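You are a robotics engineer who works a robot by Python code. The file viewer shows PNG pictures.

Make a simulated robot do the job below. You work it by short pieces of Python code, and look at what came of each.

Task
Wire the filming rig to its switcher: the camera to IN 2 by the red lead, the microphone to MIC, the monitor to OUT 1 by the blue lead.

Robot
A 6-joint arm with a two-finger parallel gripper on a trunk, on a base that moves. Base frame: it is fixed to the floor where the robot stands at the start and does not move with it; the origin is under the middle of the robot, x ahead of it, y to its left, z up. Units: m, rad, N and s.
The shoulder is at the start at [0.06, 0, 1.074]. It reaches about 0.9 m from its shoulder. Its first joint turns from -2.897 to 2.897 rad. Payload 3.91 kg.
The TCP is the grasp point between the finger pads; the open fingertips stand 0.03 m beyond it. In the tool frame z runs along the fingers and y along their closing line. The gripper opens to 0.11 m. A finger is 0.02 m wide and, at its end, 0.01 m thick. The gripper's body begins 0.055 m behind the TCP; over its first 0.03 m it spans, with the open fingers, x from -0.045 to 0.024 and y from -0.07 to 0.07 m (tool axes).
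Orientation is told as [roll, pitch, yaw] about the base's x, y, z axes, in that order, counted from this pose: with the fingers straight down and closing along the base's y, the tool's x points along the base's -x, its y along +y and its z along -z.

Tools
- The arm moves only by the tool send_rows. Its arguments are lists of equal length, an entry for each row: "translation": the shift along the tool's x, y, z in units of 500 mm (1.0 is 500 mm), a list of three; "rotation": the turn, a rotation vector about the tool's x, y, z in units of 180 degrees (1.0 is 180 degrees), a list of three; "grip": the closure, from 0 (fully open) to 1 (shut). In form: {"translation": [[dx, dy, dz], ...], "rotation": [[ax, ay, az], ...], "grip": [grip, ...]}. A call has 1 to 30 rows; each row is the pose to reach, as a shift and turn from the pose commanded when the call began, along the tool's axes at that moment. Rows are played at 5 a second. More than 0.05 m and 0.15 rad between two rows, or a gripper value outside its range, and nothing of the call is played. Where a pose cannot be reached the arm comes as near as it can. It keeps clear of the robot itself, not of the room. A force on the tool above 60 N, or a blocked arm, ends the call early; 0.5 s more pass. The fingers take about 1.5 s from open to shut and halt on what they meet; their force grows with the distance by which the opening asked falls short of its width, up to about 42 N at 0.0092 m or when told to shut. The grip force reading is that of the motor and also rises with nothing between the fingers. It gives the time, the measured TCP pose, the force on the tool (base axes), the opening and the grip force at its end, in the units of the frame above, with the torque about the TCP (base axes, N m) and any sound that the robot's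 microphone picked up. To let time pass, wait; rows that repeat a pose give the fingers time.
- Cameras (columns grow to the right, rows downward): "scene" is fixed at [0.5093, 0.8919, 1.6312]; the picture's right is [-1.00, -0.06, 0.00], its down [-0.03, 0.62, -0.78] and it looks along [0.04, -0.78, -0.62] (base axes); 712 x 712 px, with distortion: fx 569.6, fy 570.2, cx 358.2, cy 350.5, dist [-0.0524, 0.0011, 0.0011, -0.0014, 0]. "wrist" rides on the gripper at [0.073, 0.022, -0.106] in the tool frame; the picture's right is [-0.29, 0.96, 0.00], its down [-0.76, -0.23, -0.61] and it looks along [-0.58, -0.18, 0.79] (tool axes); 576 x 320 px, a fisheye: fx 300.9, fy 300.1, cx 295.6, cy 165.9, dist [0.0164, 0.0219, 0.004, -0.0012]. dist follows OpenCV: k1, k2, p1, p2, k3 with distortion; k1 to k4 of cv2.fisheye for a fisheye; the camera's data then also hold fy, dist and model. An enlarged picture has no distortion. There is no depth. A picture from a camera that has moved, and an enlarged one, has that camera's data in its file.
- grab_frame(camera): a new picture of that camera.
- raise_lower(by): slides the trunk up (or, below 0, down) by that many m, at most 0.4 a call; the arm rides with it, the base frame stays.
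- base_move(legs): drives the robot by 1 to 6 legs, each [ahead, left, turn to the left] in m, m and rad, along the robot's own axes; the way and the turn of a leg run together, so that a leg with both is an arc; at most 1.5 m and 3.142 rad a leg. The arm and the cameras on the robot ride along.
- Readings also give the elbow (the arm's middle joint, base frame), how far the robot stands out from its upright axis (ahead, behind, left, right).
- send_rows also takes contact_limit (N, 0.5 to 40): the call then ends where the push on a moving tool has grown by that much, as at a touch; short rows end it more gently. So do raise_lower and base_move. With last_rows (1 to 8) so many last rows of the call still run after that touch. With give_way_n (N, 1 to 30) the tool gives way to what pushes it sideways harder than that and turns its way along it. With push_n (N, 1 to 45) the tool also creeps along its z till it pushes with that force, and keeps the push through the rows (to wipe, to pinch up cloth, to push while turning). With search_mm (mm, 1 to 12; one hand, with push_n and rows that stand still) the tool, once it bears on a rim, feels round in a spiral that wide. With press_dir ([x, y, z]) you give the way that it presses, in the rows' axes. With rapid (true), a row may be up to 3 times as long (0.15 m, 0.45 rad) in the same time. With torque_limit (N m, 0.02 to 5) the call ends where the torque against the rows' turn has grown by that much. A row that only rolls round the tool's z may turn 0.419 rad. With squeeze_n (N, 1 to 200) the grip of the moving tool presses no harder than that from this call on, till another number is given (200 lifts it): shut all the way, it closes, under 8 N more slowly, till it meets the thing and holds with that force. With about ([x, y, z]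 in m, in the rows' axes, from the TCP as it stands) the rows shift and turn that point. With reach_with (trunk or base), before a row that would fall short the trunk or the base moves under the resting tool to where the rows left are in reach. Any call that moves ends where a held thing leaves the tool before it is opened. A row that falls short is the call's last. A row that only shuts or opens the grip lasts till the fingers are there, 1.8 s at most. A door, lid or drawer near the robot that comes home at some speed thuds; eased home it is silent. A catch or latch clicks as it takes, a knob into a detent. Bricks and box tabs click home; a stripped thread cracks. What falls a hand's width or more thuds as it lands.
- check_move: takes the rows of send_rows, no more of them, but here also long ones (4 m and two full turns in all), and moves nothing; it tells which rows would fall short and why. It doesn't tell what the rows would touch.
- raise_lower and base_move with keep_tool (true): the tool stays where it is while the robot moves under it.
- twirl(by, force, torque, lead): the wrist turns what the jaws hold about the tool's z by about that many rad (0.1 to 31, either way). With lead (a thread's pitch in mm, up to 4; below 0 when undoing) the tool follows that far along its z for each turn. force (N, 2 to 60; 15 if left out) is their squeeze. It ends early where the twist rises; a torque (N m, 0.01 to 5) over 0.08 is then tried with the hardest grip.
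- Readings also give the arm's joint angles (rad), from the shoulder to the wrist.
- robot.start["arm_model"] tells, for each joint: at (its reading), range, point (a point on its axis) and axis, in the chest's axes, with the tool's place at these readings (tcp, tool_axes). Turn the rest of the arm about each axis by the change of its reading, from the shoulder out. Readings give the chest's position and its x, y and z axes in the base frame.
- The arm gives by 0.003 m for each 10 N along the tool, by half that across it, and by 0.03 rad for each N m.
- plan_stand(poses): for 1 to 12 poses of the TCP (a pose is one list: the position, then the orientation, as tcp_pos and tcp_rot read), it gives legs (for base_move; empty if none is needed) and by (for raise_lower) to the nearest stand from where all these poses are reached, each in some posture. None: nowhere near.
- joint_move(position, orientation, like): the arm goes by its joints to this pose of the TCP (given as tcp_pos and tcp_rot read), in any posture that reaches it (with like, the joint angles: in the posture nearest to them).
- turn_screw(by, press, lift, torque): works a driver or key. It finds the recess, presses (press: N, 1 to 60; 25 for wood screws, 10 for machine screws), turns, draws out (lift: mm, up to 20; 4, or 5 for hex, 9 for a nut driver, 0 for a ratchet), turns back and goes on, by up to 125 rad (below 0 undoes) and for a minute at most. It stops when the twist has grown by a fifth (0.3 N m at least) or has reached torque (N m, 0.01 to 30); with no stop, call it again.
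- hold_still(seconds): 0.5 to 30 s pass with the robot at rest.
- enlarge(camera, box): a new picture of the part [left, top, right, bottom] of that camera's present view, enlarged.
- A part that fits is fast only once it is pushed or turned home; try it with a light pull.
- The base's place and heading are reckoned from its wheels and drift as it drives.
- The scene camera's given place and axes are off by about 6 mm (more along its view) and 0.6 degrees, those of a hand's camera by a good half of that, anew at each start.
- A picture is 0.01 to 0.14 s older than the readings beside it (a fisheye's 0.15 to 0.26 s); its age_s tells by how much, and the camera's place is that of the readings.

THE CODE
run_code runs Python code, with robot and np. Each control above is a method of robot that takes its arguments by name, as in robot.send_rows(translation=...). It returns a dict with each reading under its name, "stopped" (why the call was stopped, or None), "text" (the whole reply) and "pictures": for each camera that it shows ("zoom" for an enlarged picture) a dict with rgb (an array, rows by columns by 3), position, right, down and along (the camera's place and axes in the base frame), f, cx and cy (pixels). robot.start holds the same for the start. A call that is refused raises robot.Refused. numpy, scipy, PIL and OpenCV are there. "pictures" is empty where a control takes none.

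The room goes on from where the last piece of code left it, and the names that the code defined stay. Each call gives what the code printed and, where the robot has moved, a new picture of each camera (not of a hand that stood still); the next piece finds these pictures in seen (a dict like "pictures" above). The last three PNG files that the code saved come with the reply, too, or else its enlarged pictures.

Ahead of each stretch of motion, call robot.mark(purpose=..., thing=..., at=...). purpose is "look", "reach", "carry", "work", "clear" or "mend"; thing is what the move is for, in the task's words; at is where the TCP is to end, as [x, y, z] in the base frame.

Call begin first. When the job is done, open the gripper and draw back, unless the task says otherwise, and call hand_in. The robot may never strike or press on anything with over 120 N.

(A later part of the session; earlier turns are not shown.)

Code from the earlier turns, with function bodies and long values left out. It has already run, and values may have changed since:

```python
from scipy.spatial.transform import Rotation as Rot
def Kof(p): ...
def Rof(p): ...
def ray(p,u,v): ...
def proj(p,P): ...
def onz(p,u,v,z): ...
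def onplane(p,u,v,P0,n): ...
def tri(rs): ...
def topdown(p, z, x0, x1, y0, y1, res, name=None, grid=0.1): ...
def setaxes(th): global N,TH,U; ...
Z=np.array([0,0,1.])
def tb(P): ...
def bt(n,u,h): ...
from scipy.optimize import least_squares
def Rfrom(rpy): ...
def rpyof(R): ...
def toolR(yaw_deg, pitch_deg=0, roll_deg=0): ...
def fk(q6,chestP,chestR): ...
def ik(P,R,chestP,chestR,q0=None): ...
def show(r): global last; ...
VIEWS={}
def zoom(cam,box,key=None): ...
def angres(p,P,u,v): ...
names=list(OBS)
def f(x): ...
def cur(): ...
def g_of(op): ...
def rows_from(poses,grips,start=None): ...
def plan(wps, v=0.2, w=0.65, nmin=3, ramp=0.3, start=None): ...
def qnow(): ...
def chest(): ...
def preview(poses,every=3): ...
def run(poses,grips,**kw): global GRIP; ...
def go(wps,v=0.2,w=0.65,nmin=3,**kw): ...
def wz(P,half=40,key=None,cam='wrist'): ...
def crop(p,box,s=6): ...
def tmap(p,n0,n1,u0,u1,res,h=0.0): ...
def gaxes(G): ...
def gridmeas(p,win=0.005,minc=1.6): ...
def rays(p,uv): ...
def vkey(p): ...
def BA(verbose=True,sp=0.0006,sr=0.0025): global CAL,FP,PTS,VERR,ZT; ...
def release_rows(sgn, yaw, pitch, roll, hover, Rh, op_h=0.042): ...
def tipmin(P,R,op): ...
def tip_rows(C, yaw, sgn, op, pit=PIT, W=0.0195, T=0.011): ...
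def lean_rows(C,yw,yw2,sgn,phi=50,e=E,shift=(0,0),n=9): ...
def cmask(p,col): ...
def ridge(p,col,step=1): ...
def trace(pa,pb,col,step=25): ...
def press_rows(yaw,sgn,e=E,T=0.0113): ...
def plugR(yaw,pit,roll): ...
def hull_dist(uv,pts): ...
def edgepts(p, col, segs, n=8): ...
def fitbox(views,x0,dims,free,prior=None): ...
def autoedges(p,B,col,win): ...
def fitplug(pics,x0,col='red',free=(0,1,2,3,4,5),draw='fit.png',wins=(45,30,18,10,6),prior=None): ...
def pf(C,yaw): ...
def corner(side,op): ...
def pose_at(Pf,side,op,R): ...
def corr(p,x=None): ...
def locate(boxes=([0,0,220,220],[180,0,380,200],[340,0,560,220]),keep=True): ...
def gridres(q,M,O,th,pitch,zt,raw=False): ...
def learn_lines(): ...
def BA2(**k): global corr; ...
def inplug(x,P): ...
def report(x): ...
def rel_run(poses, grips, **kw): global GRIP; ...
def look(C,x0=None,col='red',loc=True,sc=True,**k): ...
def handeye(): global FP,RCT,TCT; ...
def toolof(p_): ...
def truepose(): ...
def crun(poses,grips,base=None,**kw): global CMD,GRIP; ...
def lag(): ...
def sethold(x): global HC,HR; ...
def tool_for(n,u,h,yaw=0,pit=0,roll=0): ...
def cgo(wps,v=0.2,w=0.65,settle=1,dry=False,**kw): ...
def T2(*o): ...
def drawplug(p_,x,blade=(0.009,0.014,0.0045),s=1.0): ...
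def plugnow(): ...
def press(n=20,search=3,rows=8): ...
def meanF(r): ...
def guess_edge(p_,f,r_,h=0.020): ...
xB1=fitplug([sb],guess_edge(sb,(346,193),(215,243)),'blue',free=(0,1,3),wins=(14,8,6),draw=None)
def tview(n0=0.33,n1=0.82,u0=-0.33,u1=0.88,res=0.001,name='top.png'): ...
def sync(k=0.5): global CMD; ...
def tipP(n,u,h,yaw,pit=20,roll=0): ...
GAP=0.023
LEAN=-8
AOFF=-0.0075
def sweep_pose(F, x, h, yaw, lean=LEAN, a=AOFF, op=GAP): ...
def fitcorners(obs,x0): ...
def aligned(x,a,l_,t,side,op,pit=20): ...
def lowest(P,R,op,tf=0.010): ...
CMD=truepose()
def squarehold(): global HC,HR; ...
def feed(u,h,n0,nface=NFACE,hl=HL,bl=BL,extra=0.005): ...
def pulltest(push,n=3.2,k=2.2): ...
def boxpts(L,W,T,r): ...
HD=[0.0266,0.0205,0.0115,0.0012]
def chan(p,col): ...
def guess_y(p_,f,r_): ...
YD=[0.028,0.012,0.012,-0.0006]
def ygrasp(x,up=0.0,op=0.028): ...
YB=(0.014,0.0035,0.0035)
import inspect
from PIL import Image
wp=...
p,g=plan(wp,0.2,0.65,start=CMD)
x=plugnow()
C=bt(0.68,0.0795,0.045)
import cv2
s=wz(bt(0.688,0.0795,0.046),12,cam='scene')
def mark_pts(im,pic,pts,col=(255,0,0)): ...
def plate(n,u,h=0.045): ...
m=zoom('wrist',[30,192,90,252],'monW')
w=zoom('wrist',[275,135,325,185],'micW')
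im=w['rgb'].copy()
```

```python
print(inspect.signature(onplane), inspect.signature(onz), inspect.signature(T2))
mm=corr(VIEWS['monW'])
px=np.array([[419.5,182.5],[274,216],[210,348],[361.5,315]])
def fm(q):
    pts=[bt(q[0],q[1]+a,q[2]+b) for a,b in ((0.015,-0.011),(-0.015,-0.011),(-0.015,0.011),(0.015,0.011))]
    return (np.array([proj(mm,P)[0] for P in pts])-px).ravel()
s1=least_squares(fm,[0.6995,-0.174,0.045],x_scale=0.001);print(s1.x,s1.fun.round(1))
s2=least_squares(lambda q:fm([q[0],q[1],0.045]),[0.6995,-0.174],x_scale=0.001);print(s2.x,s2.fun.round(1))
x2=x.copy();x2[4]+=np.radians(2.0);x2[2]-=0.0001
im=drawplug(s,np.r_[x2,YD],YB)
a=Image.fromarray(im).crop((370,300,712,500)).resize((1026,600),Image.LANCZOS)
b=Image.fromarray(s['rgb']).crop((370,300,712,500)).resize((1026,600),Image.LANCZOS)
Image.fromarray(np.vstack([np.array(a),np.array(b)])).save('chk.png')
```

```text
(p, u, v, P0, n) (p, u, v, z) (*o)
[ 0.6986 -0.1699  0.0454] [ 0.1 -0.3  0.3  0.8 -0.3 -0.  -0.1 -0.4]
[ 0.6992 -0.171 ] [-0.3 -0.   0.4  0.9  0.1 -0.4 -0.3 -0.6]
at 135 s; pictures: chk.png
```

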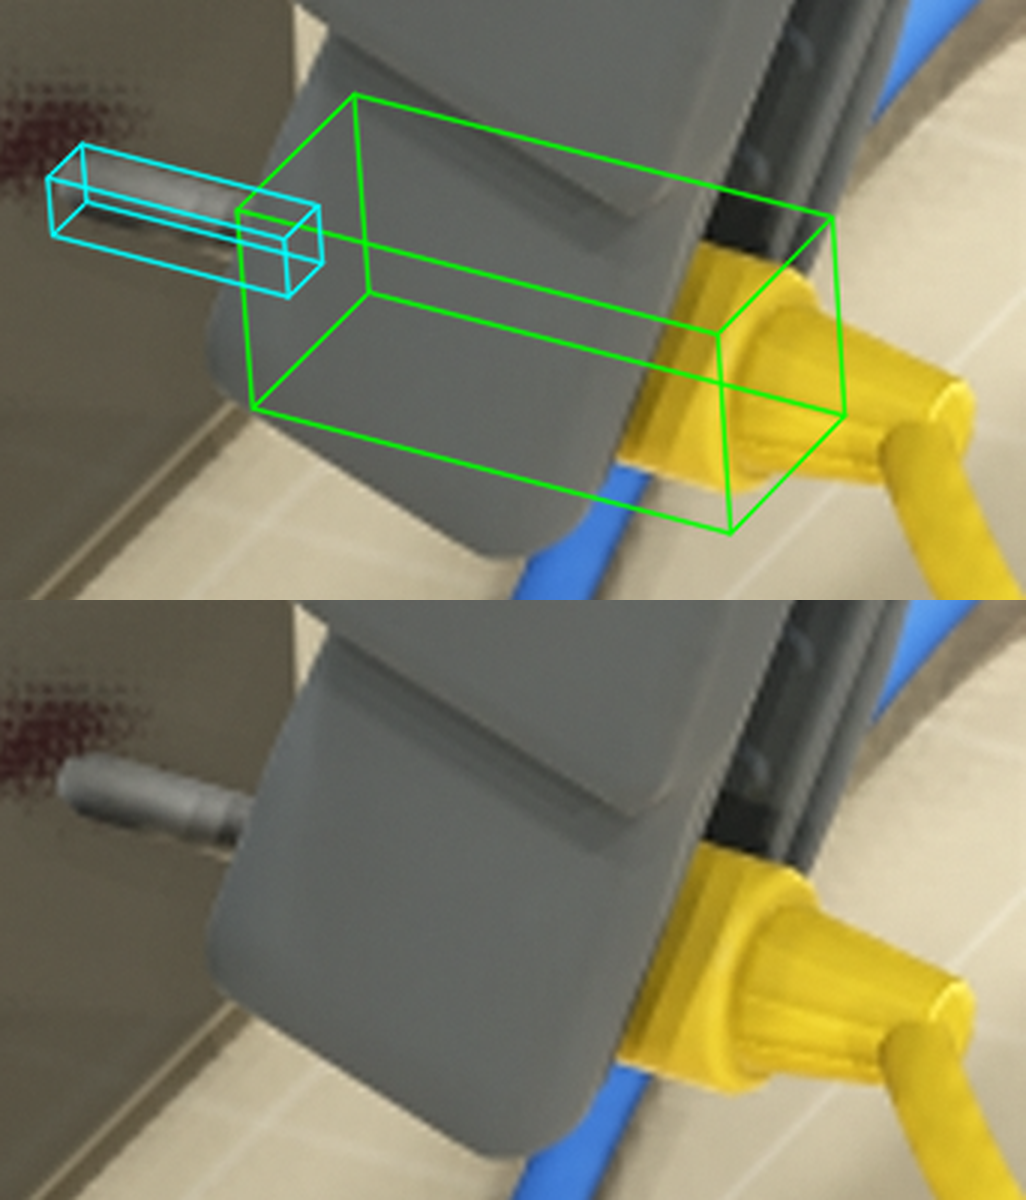

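```python
sethold(x2);squarehold();sync(0.7)
robot.mark(purpose='work',thing='microphone lead into the microphone socket',at=list(map(float,tool_for(0.685,0.0795,0.045)[0])))
r=cgo([tool_for(0.662,0.0795,0.045),tool_for(0.6685,0.0795,0.045)],0.03,0.3,settle=1)
locate();lag();x=plugnow()
s=wz(bt(0.692,0.0795,0.046),12,cam='scene')
im=drawplug(s,np.r_[x,YD],YB)
a=Image.fromarray(im).crop((250,270,650,500)).resize((1000,575),Image.LANCZOS)
b=Image.fromarray(s['rgb']).crop((250,270,650,500)).resize((1000,575),Image.LANCZOS)
Image.fromarray(np.vstack([np.array(a),np.array(b)])).save('chk.png')
```

```text
hold c [ 0.9  0.  28. ] pitch 21.8
true - cmd mm (n,u,h) [-0.47 -0.79  1.63] deg [-0.14 -0.12 -0.09]
t 136.5 stop None | tb [0.6592 0.0795 0.072 ] rpy [ -0.1 -21.4 -24. ] F(n,u,z) [ 0.1  1.2 -0.4] T [-0.01, -0.01, 0.01] open 0.0105 gf 42.6 q [0.414, 0.723, 0.0, 1.566, 0.293, 0.524, -0.644]
grid pts [98, 20, 40] true-read (n,u,h) mm [ 1.55 -0.68 -1.09] rot mrad [-0.8 -1.4  1. ] sd [0.1 0.1 0.  0.3 0.3 0.3] med res 0.019
true - cmd mm (n,u,h) [0.16 0.58 0.87] deg [-0.09  0.39 -0.1 ]
plug by hold [0.6685 0.0799 0.0458] [-0.1  0.3 -0.2] front gap mm 17.0
at 137 s; pictures: scene, wrist, chk.png
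```

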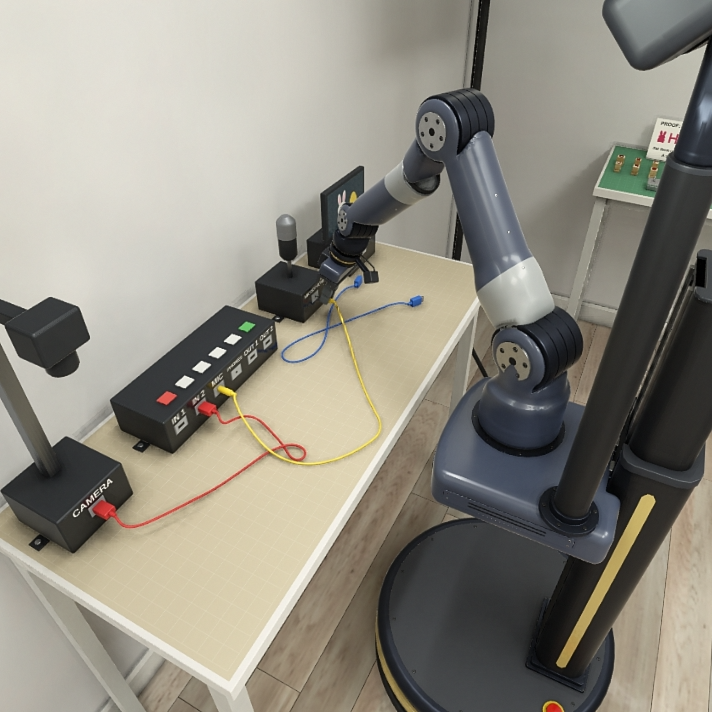

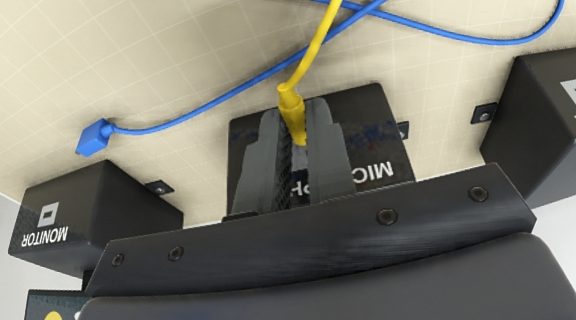

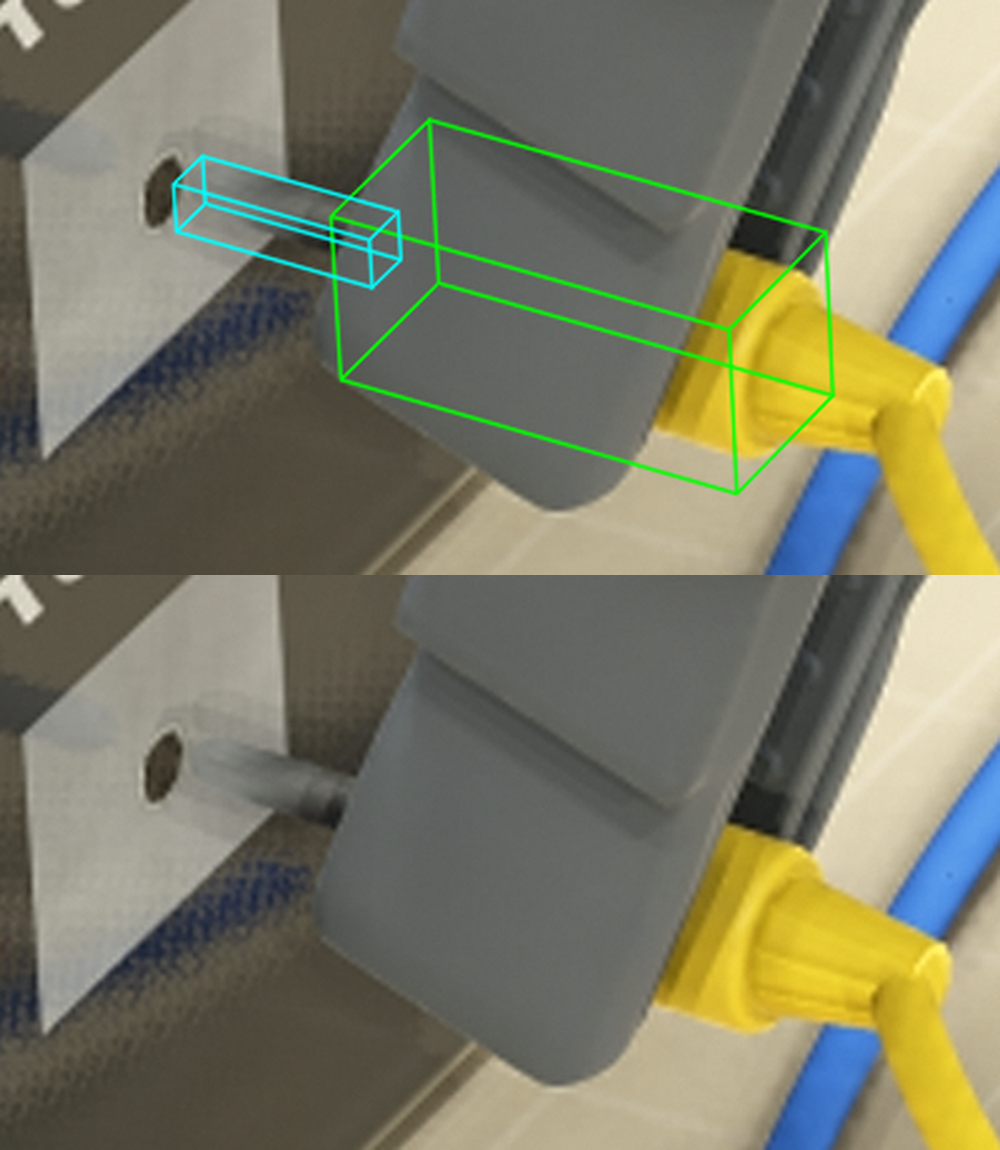

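```python
sync(1)
ns=[0.6692,0.6700]+list(np.arange(0.6712,0.6895,0.0015))
p=[tool_for(n_,0.0795,0.0448) for n_ in ns];p=p+[p[-1]]
r=crun(p,np.ones(len(p)),contact_limit=20)
print(r['text'][-400:])
locate();x=plugnow()
s=wz(bt(0.692,0.0795,0.046),12,cam='scene')
Image.fromarray(np.hstack([s['rgb'],drawplug(s,np.r_[x,YD],YB)])).save('chk.png')
```

```text
true - cmd mm (n,u,h) [0.16 0.58 0.87] deg [-0.09  0.39 -0.1 ]
t 140.1 stop None | tb [0.6749 0.0784 0.0698] rpy [  0.3 -21.4 -23.9] F(n,u,z) [-8.7 -1.6 -2.2] T [0.06, 0.3, -0.03] open 0.0105 gf 41.7 q [0.405, 0.759, 0.0, 1.501, 0.284, 0.555, -0.628]
['heard: snap']
.0, 1.501, 0.284, 0.555, -0.628]
elbow: [0.4159, -0.0004, 1.3609]
joints allow a turn about the tool's z of: [3.665, -2.269]
trunk travel left (down, up): [-0.514, 0.076]
robot x, y, heading: [0.2065, 0.1942, -0.423]
stands out: [0.587, 0.296, 0.296, 0.296]
chest position: [0.207, 0.1954, 1.0746]
chest axes: [[0.9122, -0.4098, -0.0002], [0.4098, 0.9122, 0.0002], [0.0001, -0.0003, 1.0]]
heard: snap
grid pts [84, 10, 35] true-read (n,u,h) mm [ 0.01 -0.27  0.52] rot mrad [-0.6  1.5  0.2] sd [0.1 0.1 0.1 0.3 0.4 0.3] med res 0.015
plug by hold [0.6851 0.0792 0.0442] [0.3 0.5 0.2] front gap mm 0.4
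at 140 s; pictures: scene, wrist, chk.png
```

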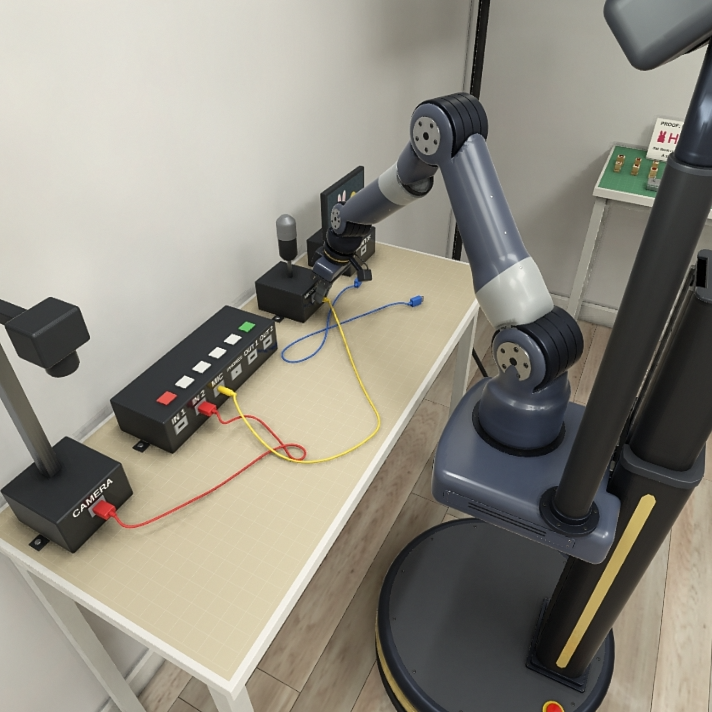

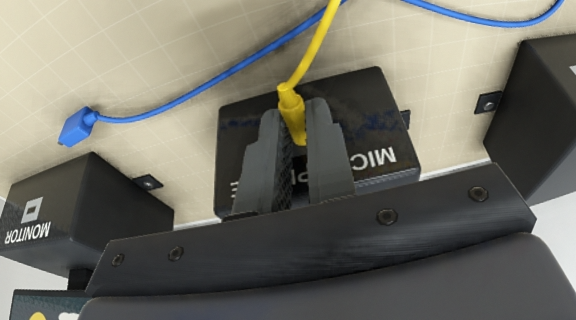

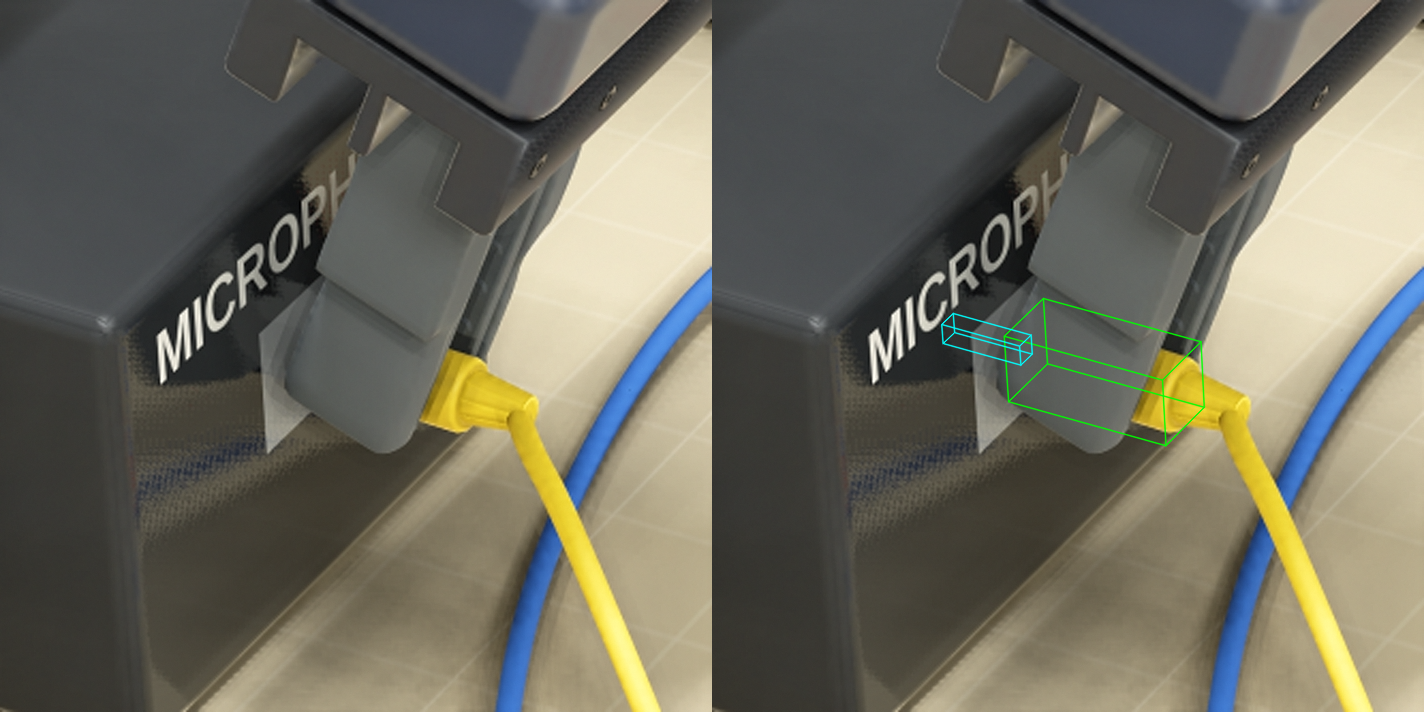

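```python
x=pulltest(8.7,3.4)
```

```text
t 141.4 stop None | tb [0.6746 0.0785 0.0695] rpy [  0.  -22.1 -23.9] F(n,u,z) [ 3.9 -2.  -4.1] T [-0.02, 0.03, -0.04] open 0.0105 gf 41.9 q [0.407, 0.752, 0.0, 1.518, 0.304, 0.534, -0.648]
['mean force: [3.42, -3.13, -4.32]']
mean F(n,u,h) [ 4.4 -1.5 -4.3]
grid pts [84, 11, 34] true-read (n,u,h) mm [ 1.82 -0.68  0.35] rot mrad [0.1 0.6 1.4] sd [0.1 0.1 0.1 0.3 0.4 0.3] med res 0.016
plug by hold [0.6852 0.0793 0.0439] [ 0.2 -0.3  0. ] front gap mm 0.3
at 141 s; pictures: scene, wrist, 500_zoom.png, 501_zoom.png, 502_zoom.png
```

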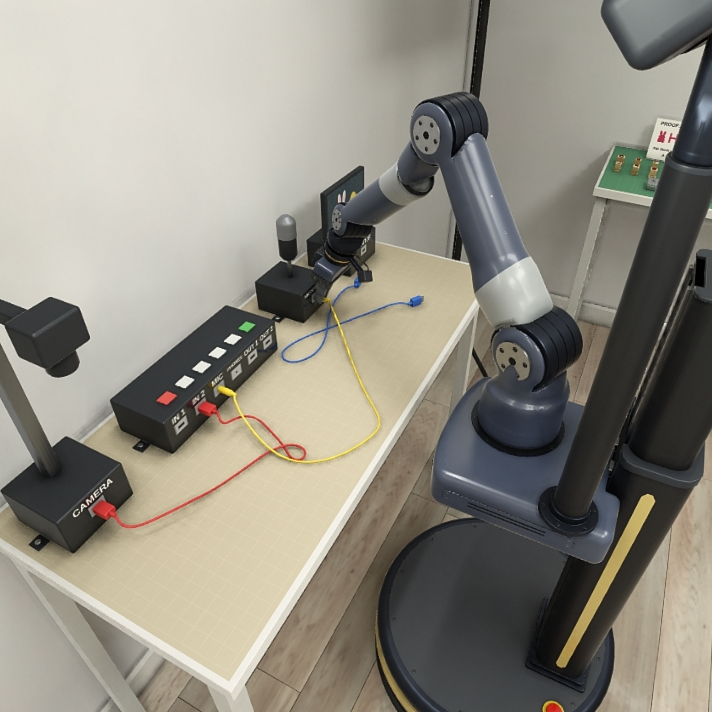

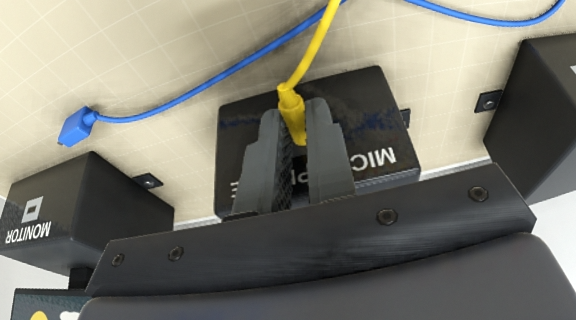

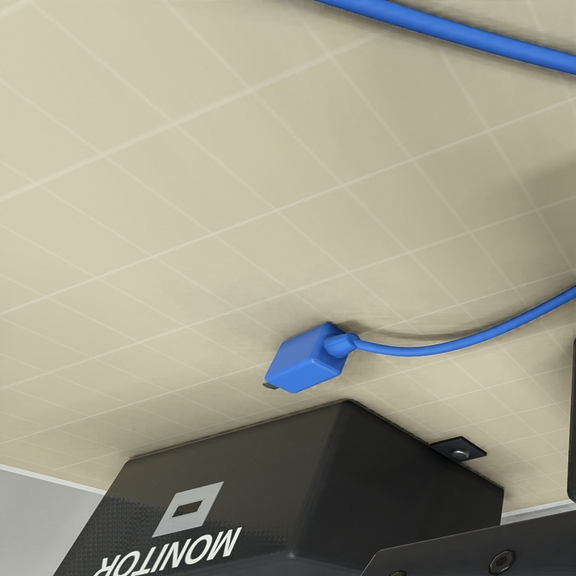

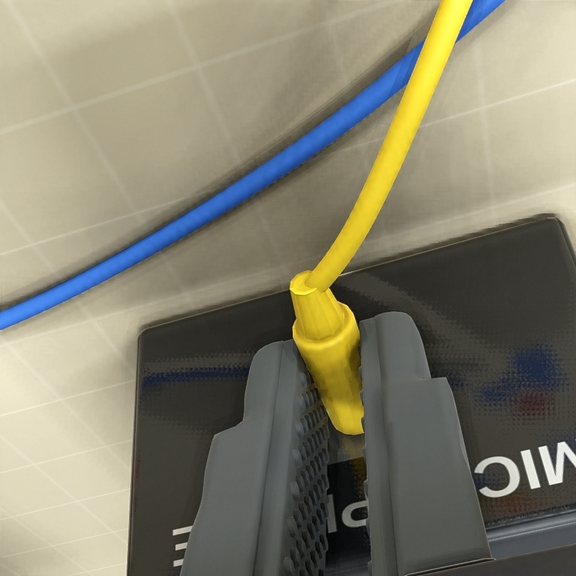

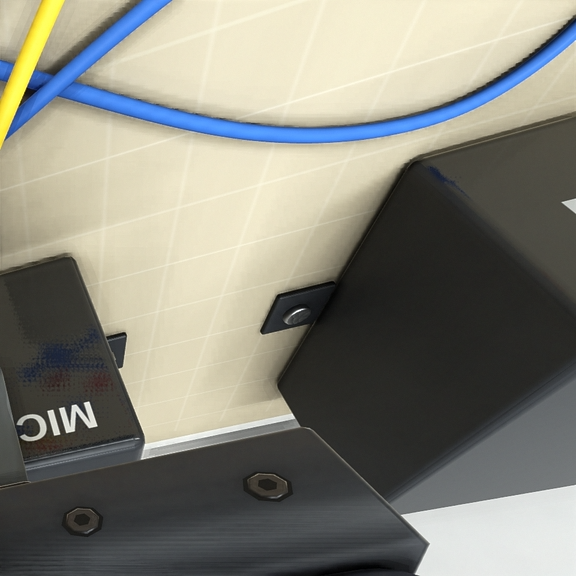

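```python
DIMS=HD;HL=0.0133;BL=0.009
tview(n0=0.35,n1=0.8,u0=-0.33,u1=0.55,res=0.0008)
print(xB1)
a=wz(bt(0.5,-0.057,0.01),20,cam='scene');b=wz(bt(0.665,-0.075,0.01),20,cam='scene')
Image.fromarray(np.hstack([a['rgb'],b['rgb']])).save('chk.png')
```

```text
[ 0.5    -0.0574  0.0103 -2.1201  0.      1.5708  0.0266  0.0205  0.0115
  0.0012]
at 141 s; pictures: top.png, chk.png
```

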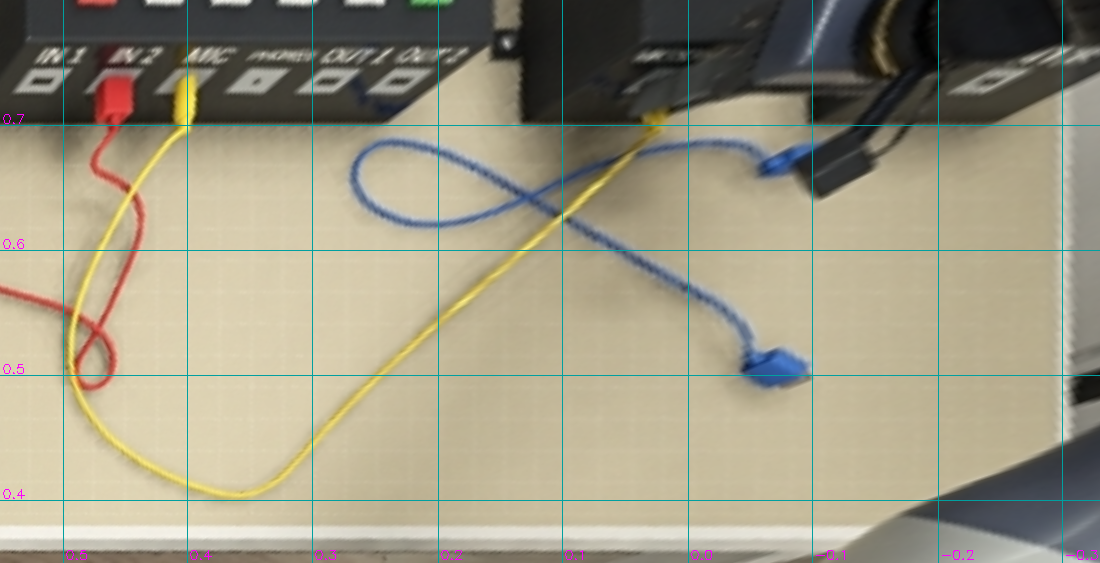

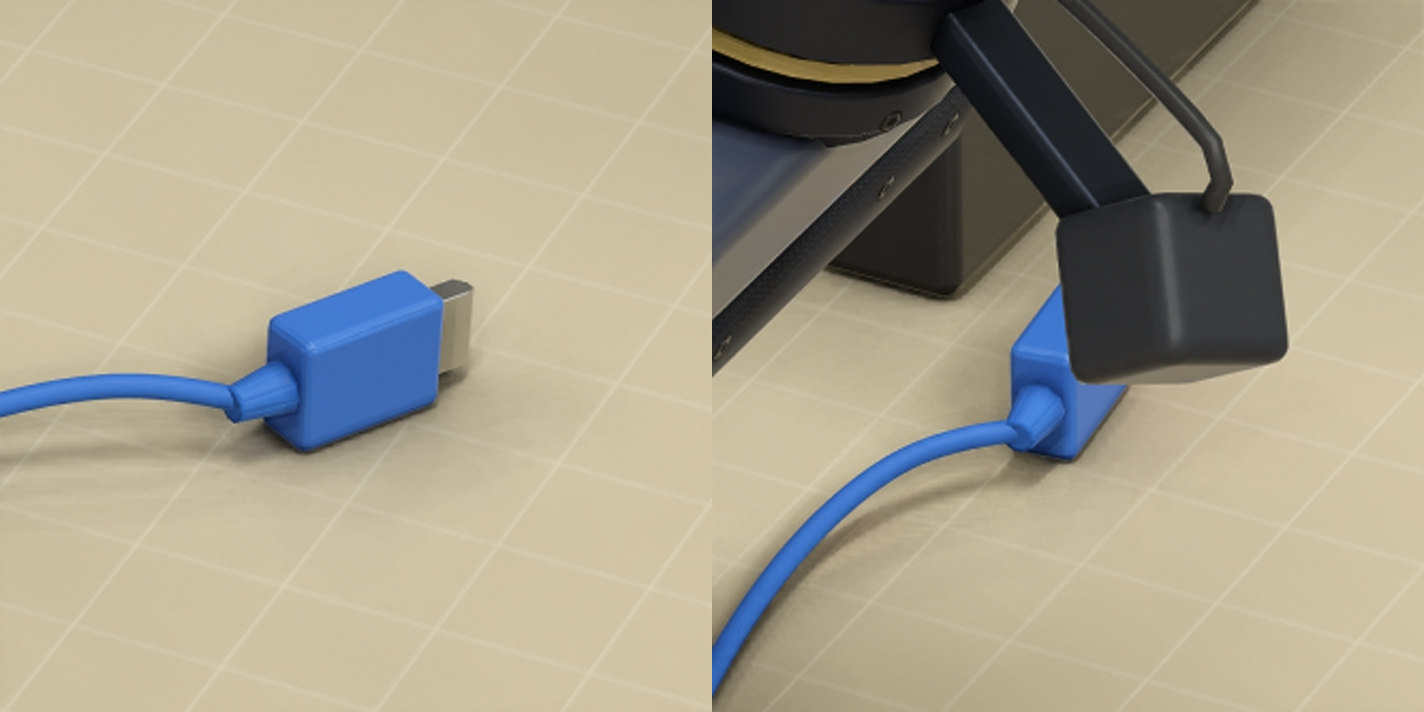

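```python
a=wz(bt(0.5,-0.057,0.01),20,cam='scene')
xB1=fitplug([a],xB1,'blue',free=(0,1,3))
print(AOFF,GAP,LEAN)
yw=np.degrees(xB1[3]);F=pf(xB1[:2],yw)
P0,R0=CMD
hov=sweep_pose(F,-0.016,0.030,yw)
gG=g_of(GAP)
wp=[(P0-R0[:,2]*0.035+N*0.001,R0,gG),(*tipP(0.585,0.02,0.10,-55,20,-3),gG),(*tipP(0.525,-0.058,0.062,-112,20,-7),gG),(*hov,gG)]
cgo(wp,0.2,0.75,dry=True)
preview([sweep_pose(F,0.025,0.012,yw),tipP(0.55,-0.15,0.08,-60),tipP(0.62,-0.175,0.06,-10),tipP(0.685,-0.171,0.042,0)],1)
z=zoom('wrist',[300,0,380,50])
```

```text
pos [ 0.5    -0.0574  0.0103] yaw,pit,roll [-121.5    0.    90. ] dims [26.6 20.5 11.5  1.2] rms mm 0.105 [110]
lowest 0.0
-0.0075 0.023 -8
0 [0.673 0.08  0.075] [ 0.41  0.73  1.53  0.29  0.55 -0.63] err 0.0000 wrist [0.6  0.08 0.27] elbow [0.38 0.17 0.5 ]
3 [0.634 0.075 0.114] [ 0.42  0.57  1.7   0.21  0.45 -0.41] err 0.0000 wrist [0.55 0.09 0.3 ] elbow [0.33 0.19 0.54]
6 [0.611 0.064 0.12 ] [ 0.37  0.5   1.84 -0.51  0.25  0.69] err 0.0000 wrist [0.52 0.13 0.29] elbow [0.31 0.21 0.55]
9 [0.593 0.052 0.122] [ 0.29  0.51  1.88 -1.19  0.43  1.78] err 0.0000 wrist [0.52 0.16 0.28] elbow [0.32 0.22 0.55]
12 [0.575 0.034 0.122] [ 0.25  0.56  1.8  -1.09  0.73  2.07] err 0.0000 wrist [0.54 0.17 0.28] elbow [0.34 0.22 0.54]
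15 [0.558 0.001 0.111] [ 0.3   0.69  1.62 -0.91  1.01  2.18] err 0.0000 wrist [0.59 0.13 0.26] elbow [0.37 0.2  0.51]
18 [ 0.541 -0.04   0.087] [ 0.4   0.86  1.39 -0.75  1.26  2.29] err 0.0000 wrist [0.63 0.07 0.24] elbow [0.41 0.16 0.47]
21 [ 0.53  -0.058  0.059] [ 0.46  0.97  1.28 -0.68  1.35  2.37] err 0.0000 wrist [0.64 0.03 0.21] elbow [0.43 0.13 0.44]
22 [ 0.53  -0.058  0.059] [ 0.46  0.97  1.28 -0.68  1.35  2.37] err 0.0000 wrist [0.64 0.03 0.21] elbow [0.43 0.13 0.44]
every row is in reach
0 [ 0.495 -0.036  0.041] [ 0.46  0.93  1.44  2.44 -1.26 -0.69] err 0.0000 wrist [0.61 0.05 0.19] elbow [0.42 0.14 0.45]
1 [ 0.544 -0.131  0.103] [ 0.67  0.68  1.66  1.99 -0.42 -1.32] err 0.0000 wrist [ 0.51 -0.    0.26] elbow [0.33 0.13 0.51]
2 [ 0.602 -0.167  0.083] [ 0.89  0.83  1.44  1.    0.37 -1.12] err 0.0000 wrist [ 0.48 -0.11  0.24] elbow [0.33 0.07 0.48]
3 [ 0.666 -0.166  0.065] [ 0.83  0.97  1.22  0.9   0.49 -1.1 ] err 0.0000 wrist [ 0.54 -0.14  0.22] elbow [0.36 0.05 0.44]
at 141 s; pictures: scene, wrist, fit.png
```

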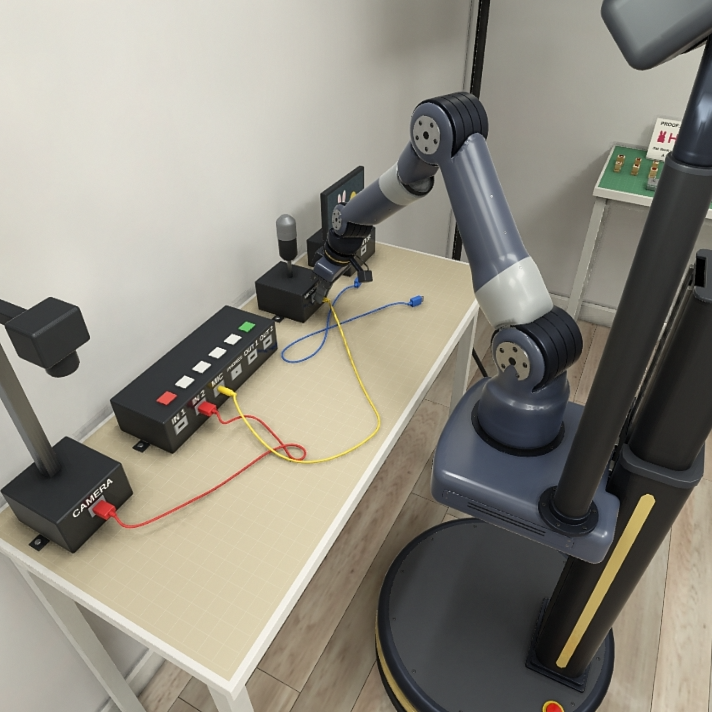

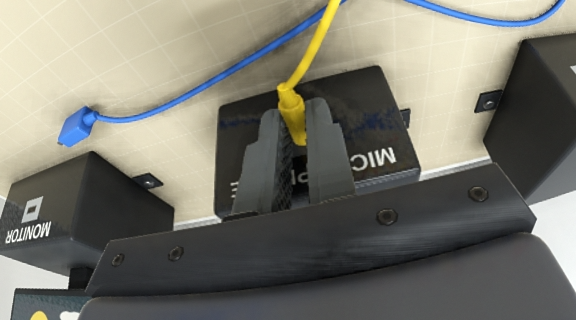

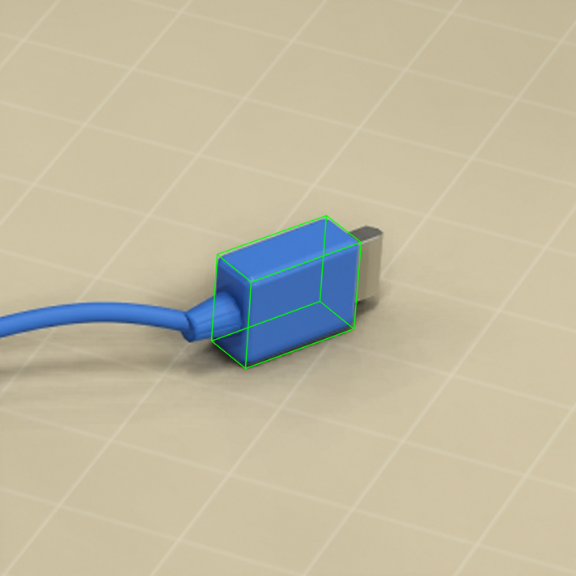

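```python
robot.mark(purpose='clear',thing='microphone lead',at=list(map(float,P0-R0[:,2]*0.035)))
Pr=P0+N*0.0015-Z*0.0008
r=crun([(Pr,R0),(Pr,R0)],np.array([1.0,gG]))
robot.mark(purpose='reach',thing='blue lead, first plug',at=list(map(float,hov[0])))
wp=[(Pr-R0[:,2]*0.03,R0,gG),(*tipP(0.60,0.035,0.10,-40,10,0),gG),(*tipP(0.535,-0.05,0.068,-108,17,-6),gG),(*hov,gG)]
r=cgo(wp,0.2,0.75,settle=2)
xB1=look(bt(*xB1[:3]),xB1,'blue',free=(0,1,3));lag()
```

```text
t 142.1 stop None | tb [0.6739 0.0792 0.0705] rpy [  0.2 -21.9 -23.8] F(n,u,z) [-0.9  0.   0.1] T [0.03, -0.01, 0.0] open 0.0227 gf 0.0 q [0.407, 0.754, 0.0, 1.515, 0.3, 0.538, -0.644]
t 147.0 stop None | tb [ 0.5299 -0.0585  0.0567] rpy [   0.7  -43.  -168.3] F(n,u,z) [0.1 0.3 0.1] T [-0.01, 0.0, 0.0] open 0.0227 gf 0.1 q [0.466, 0.977, 0.0, 1.272, -0.675, 1.344, 2.358]
['mean force: [0.31, -0.23, 0.15]']
grid pts [71, 39, 98] true-read (n,u,h) mm [-1.4  -0.07  0.43] rot mrad [-2.1  0.2  4. ] sd [0.1 0.1 0.  0.2 0.2 0.4] med res 0.045
pos [ 0.5001 -0.0573  0.0103] yaw,pit,roll [-119.9    0.    90. ] dims [26.6 20.5 11.5  1.2] rms mm 0.151 [84, 109]
lowest 0.0
L rear corner tb [ 0.527  -0.0752  0.0291] in plug (a,l,t) mm [  2.1  18.8 -32.2] front corner [ 15.5  32.4 -26.2]
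R rear corner tb [ 0.5135 -0.0569  0.0289] in plug (a,l,t) mm [ -7.   18.6 -11.5] front corner [ 6.4 32.2 -5.4]
closing dir in plug [ 0.402  0.01  -0.915] tool z in plug [ 0.626 -0.733  0.267]
true - cmd mm (n,u,h) [ 0.6  -0.54 -1.07] deg [ 0.17 -0.36  0.4 ]
at 147 s; pictures: scene, wrist, fit.png
```

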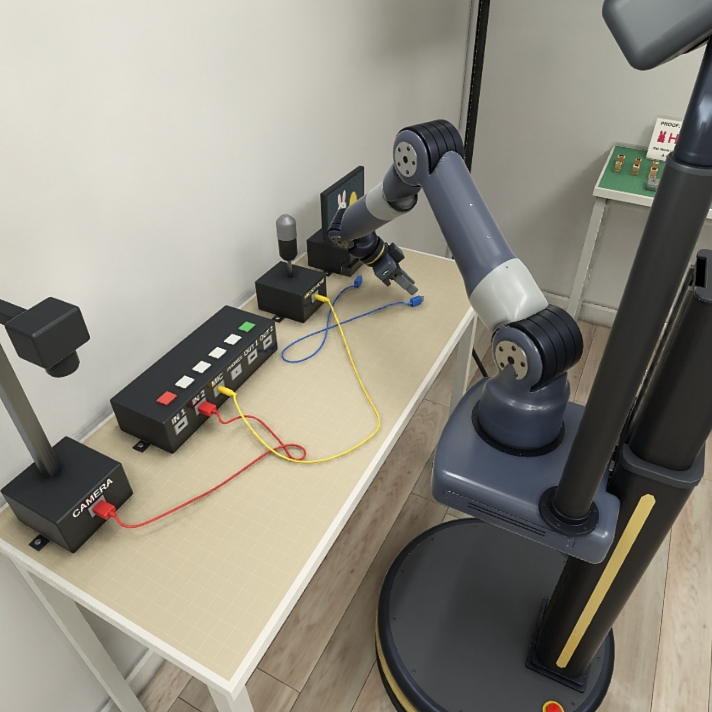

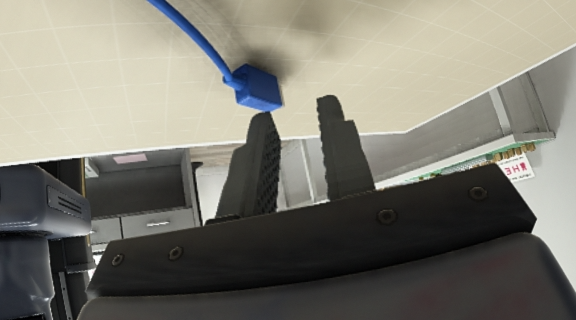

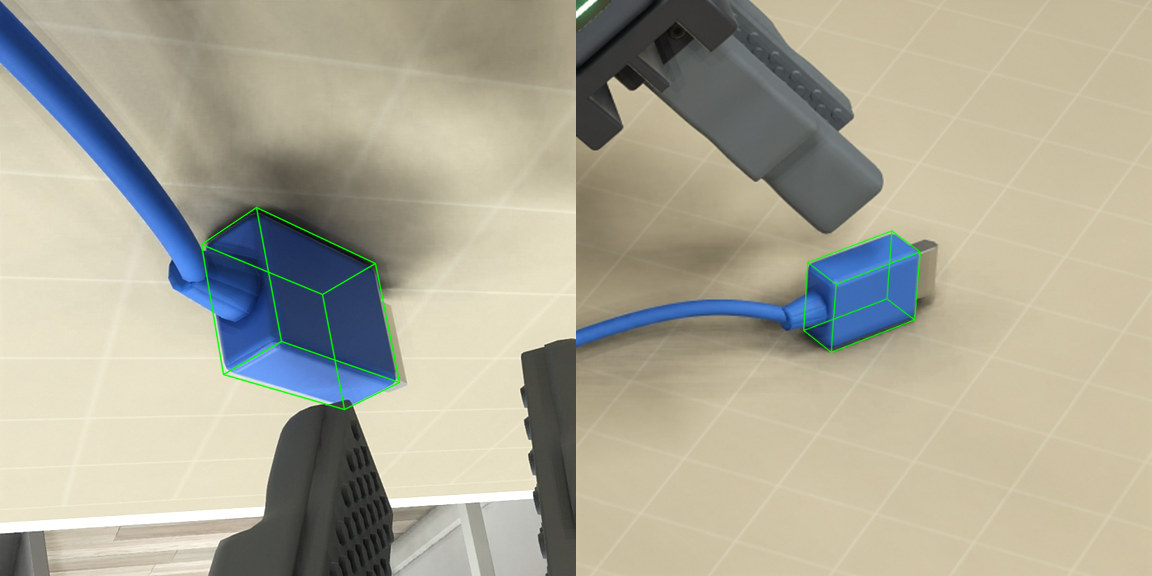

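```python
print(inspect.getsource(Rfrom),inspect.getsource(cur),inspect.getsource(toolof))
print(R0.round(3))
R0=np.diag([-1.,1.,-1.])
print(toolR(0,0).round(3))
Pc,Rc=cur();Pt,Rt=truepose();print(np.degrees(Rot.from_matrix(Rc@Rt.T).as_rotvec()),np.degrees(Rot.from_matrix(CMD[1]@Rt.T).as_rotvec()))
# which globals do my helpers depend on?
import types
used=set()
for k_,f_ in list(globals().items()):
    if isinstance(f_,types.FunctionType) and f_.__globals__ is globals():
        def names(c):
            import dis
            s_={i.argval for i in dis.get_instructions(c) if i.opname=='LOAD_GLOBAL'}
            for cc in c.co_consts:
                if isinstance(cc,types.CodeType): s_|=names(cc)
            return s_
        for n_ in names(f_.__code__):
            if n_ in globals() and not callable(globals()[n_]) and not isinstance(globals()[n_],types.ModuleType): used.add((n_,k_))
from collections import defaultdict
D_=defaultdict(list)
for n_,k_ in used: D_[n_].append(k_)
for n_ in sorted(D_): print(n_,D_[n_][:6])
```

```text
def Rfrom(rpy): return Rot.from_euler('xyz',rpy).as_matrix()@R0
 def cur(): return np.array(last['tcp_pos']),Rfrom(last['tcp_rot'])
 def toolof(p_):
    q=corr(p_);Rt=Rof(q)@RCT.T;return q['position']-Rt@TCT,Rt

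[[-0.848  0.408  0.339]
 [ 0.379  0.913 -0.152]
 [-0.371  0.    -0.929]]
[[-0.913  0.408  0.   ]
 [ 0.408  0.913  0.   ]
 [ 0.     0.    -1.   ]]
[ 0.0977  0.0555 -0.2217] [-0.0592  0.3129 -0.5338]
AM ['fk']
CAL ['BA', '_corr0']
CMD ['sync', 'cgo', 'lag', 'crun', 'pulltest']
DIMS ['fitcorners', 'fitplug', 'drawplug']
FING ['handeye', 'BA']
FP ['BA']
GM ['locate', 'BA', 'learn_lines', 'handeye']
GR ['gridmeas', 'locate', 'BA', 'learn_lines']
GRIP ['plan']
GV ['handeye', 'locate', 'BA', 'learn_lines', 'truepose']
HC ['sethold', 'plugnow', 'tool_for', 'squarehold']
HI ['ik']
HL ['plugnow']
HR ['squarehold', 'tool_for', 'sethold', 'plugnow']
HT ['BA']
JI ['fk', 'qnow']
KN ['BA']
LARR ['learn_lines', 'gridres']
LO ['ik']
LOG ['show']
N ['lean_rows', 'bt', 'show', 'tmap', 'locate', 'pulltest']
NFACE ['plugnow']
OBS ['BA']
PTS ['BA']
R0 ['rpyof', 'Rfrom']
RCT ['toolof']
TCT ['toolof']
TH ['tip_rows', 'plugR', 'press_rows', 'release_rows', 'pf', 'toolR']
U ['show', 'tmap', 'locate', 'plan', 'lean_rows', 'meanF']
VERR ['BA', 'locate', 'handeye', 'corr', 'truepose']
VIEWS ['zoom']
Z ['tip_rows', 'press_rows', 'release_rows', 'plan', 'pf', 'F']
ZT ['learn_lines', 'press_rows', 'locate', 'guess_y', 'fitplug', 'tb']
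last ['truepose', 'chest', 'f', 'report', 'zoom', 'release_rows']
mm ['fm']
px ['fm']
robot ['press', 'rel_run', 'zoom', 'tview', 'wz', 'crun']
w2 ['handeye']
at 147 s; pictures: none, as the robot has not moved
```

```python
yw=-121.0;xB1[3]=np.radians(yw);FB=pf(xB1[:2],yw)
sync(1)
hov=sweep_pose(FB,-0.016,0.0245,yw)
print(np.degrees(rpyof(hov[1])))
robot.mark(purpose='reach',thing='blue lead, first plug',at=list(map(float,hov[0])))
r=cgo([sweep_pose(FB,-0.016,0.0275,yw),hov],0.08,0.6,settle=2)
xB1=look(bt(*xB1[:3]),xB1,'blue',free=(0,1,3));lag()
```

```text
true - cmd mm (n,u,h) [ 0.03 -1.66 -0.51] deg [ 0.06 -0.31  0.53]
[  -8.5061  -19.7972 -142.1986]
t 149.3 stop None | tb [ 0.5252 -0.0615  0.0531] rpy [  -8.5  -19.8 -142.7] F(n,u,z) [ 0.8 -0.5  0.3] T [-0.01, -0.01, -0.01] open 0.0227 gf 0.1 q [0.592, 0.852, 0.0, 1.382, -0.405, 1.068, 1.73]
['mean force: [-0.24, -0.31, 0.14]']
grid pts [59, 26, 72] true-read (n,u,h) mm [-0.51  0.83  1.03] rot mrad [0.5 1.6 0.3] sd [0.1 0.1 0.  0.3 0.6 0.4] med res 0.026
pos [ 0.5002 -0.0572  0.0103] yaw,pit,roll [-120.2    0.    90. ] dims [26.6 20.5 11.5  1.2] rms mm 0.147 [72, 109]
lowest 0.0
L rear corner tb [ 0.5328 -0.0662  0.0215] in plug (a,l,t) mm [ -8.6  11.3 -32.7] front corner [ 10.2  18.  -33.2]
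R rear corner tb [ 0.5136 -0.0545  0.0247] in plug (a,l,t) mm [ -9.1  14.4 -10.2] front corner [  9.7  21.1 -10.7]
closing dir in plug [ 0.022 -0.139 -0.99 ] tool z in plug [ 0.336 -0.932  0.138]
true - cmd mm (n,u,h) [0.67 1.53 0.2 ] deg [ 0.09 -0.15 -0.52]
at 149 s; pictures: scene, wrist, fit.png
```

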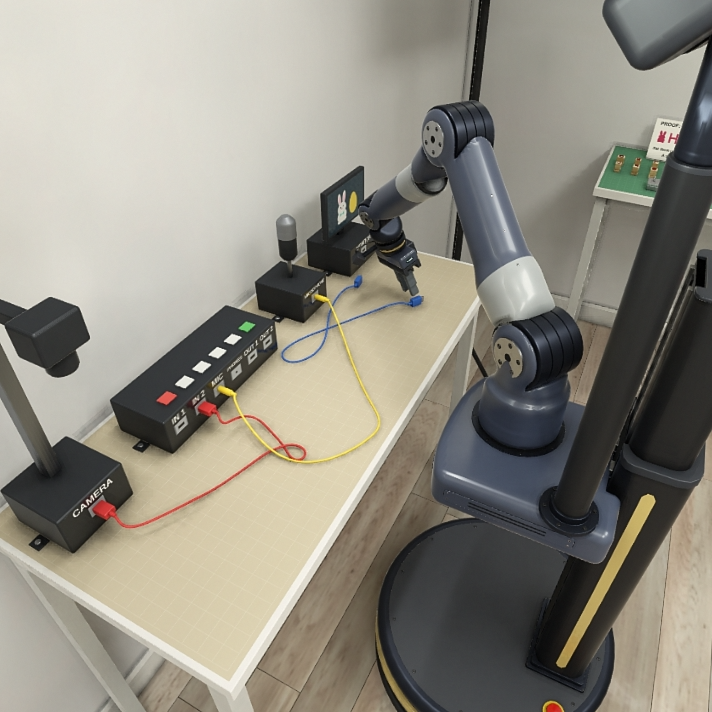

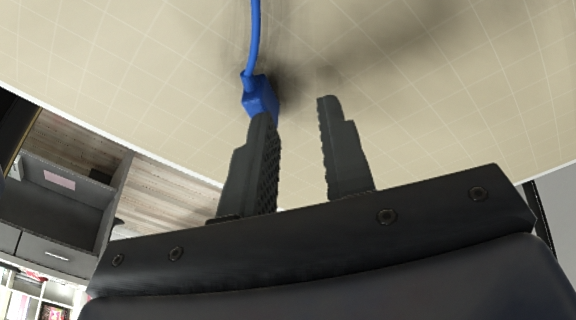

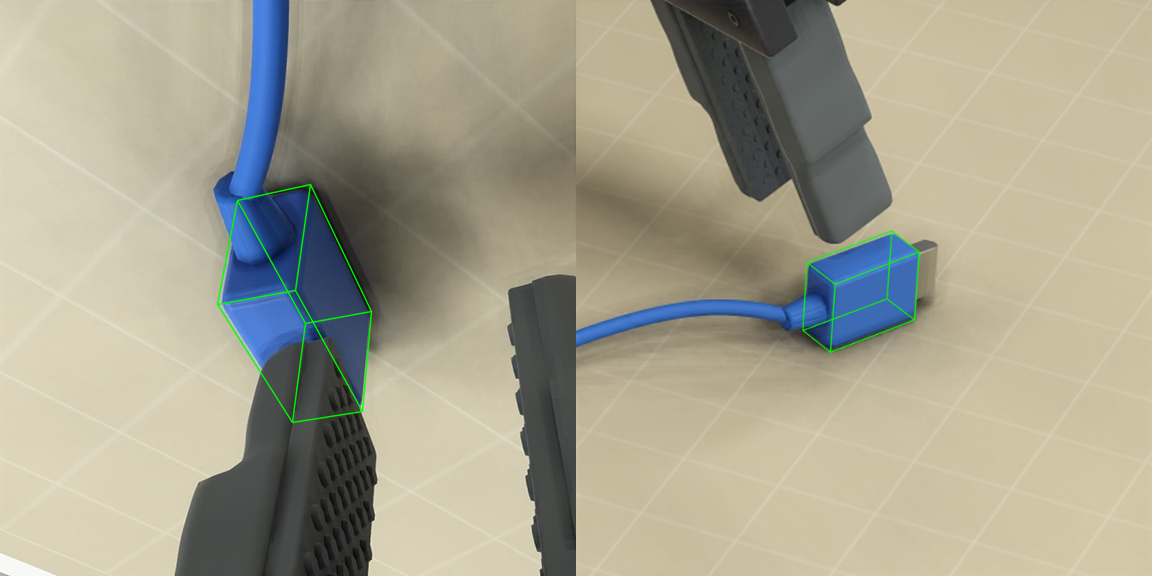

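```python
yw=-120.5;xB1[3]=np.radians(yw);FB=pf(xB1[:2],yw)
sync(0.8)
robot.mark(purpose='work',thing='blue lead, first plug: roll it flat',at=list(map(float,sweep_pose(FB,0.025,0.004,yw)[0])))
r=cgo([sweep_pose(FB,-0.016,0.0178,yw)],0.02,0.5,settle=3)
meanF(r)
xB1=look(bt(*xB1[:3]),xB1,'blue',free=(0,1,3));lag()
```

```text
true - cmd mm (n,u,h) [0.67 1.53 0.2 ] deg [ 0.09 -0.15 -0.52]
t 150.8 stop None | tb [ 0.5258 -0.0638  0.0495] rpy [  -8.7  -19.8 -141.8] F(n,u,z) [0.7 0.3 4.2] T [0.09, 0.01, -0.01] open 0.0225 gf 0.4 q [0.593, 0.862, 0.0, 1.382, -0.412, 1.056, 1.717]
['mean force: [0.18, 0.09, 3.87]']
mean F(n,u,h) [0.1 0.2 3.9]
grid pts [58, 22, 70] true-read (n,u,h) mm [ 0.15  1.02 -0.86] rot mrad [1.3 1.5 0.1] sd [0.1 0.1 0.  0.3 0.5 0.4] med res 0.029
pos [ 0.5002 -0.0572  0.0103] yaw,pit,roll [-120.4    0.    90. ] dims [26.6 20.5 11.5  1.2] rms mm 0.168 [64, 98]
lowest 0.0
L rear corner tb [ 0.5327 -0.0674  0.0165] in plug (a,l,t) mm [ -7.7   6.2 -33.1] front corner [ 11.2  12.9 -34.1]
R rear corner tb [ 0.5135 -0.0561  0.0197] in plug (a,l,t) mm [ -7.7   9.4 -10.9] front corner [ 11.1  16.1 -11.8]
closing dir in plug [ 0.002 -0.142 -0.99 ] tool z in plug [ 0.34  -0.931  0.134]
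true - cmd mm (n,u,h) [ 0.45 -0.06  1.85] deg [ 0.22  0.   -0.03]
at 151 s; pictures: scene, wrist, fit.png
```

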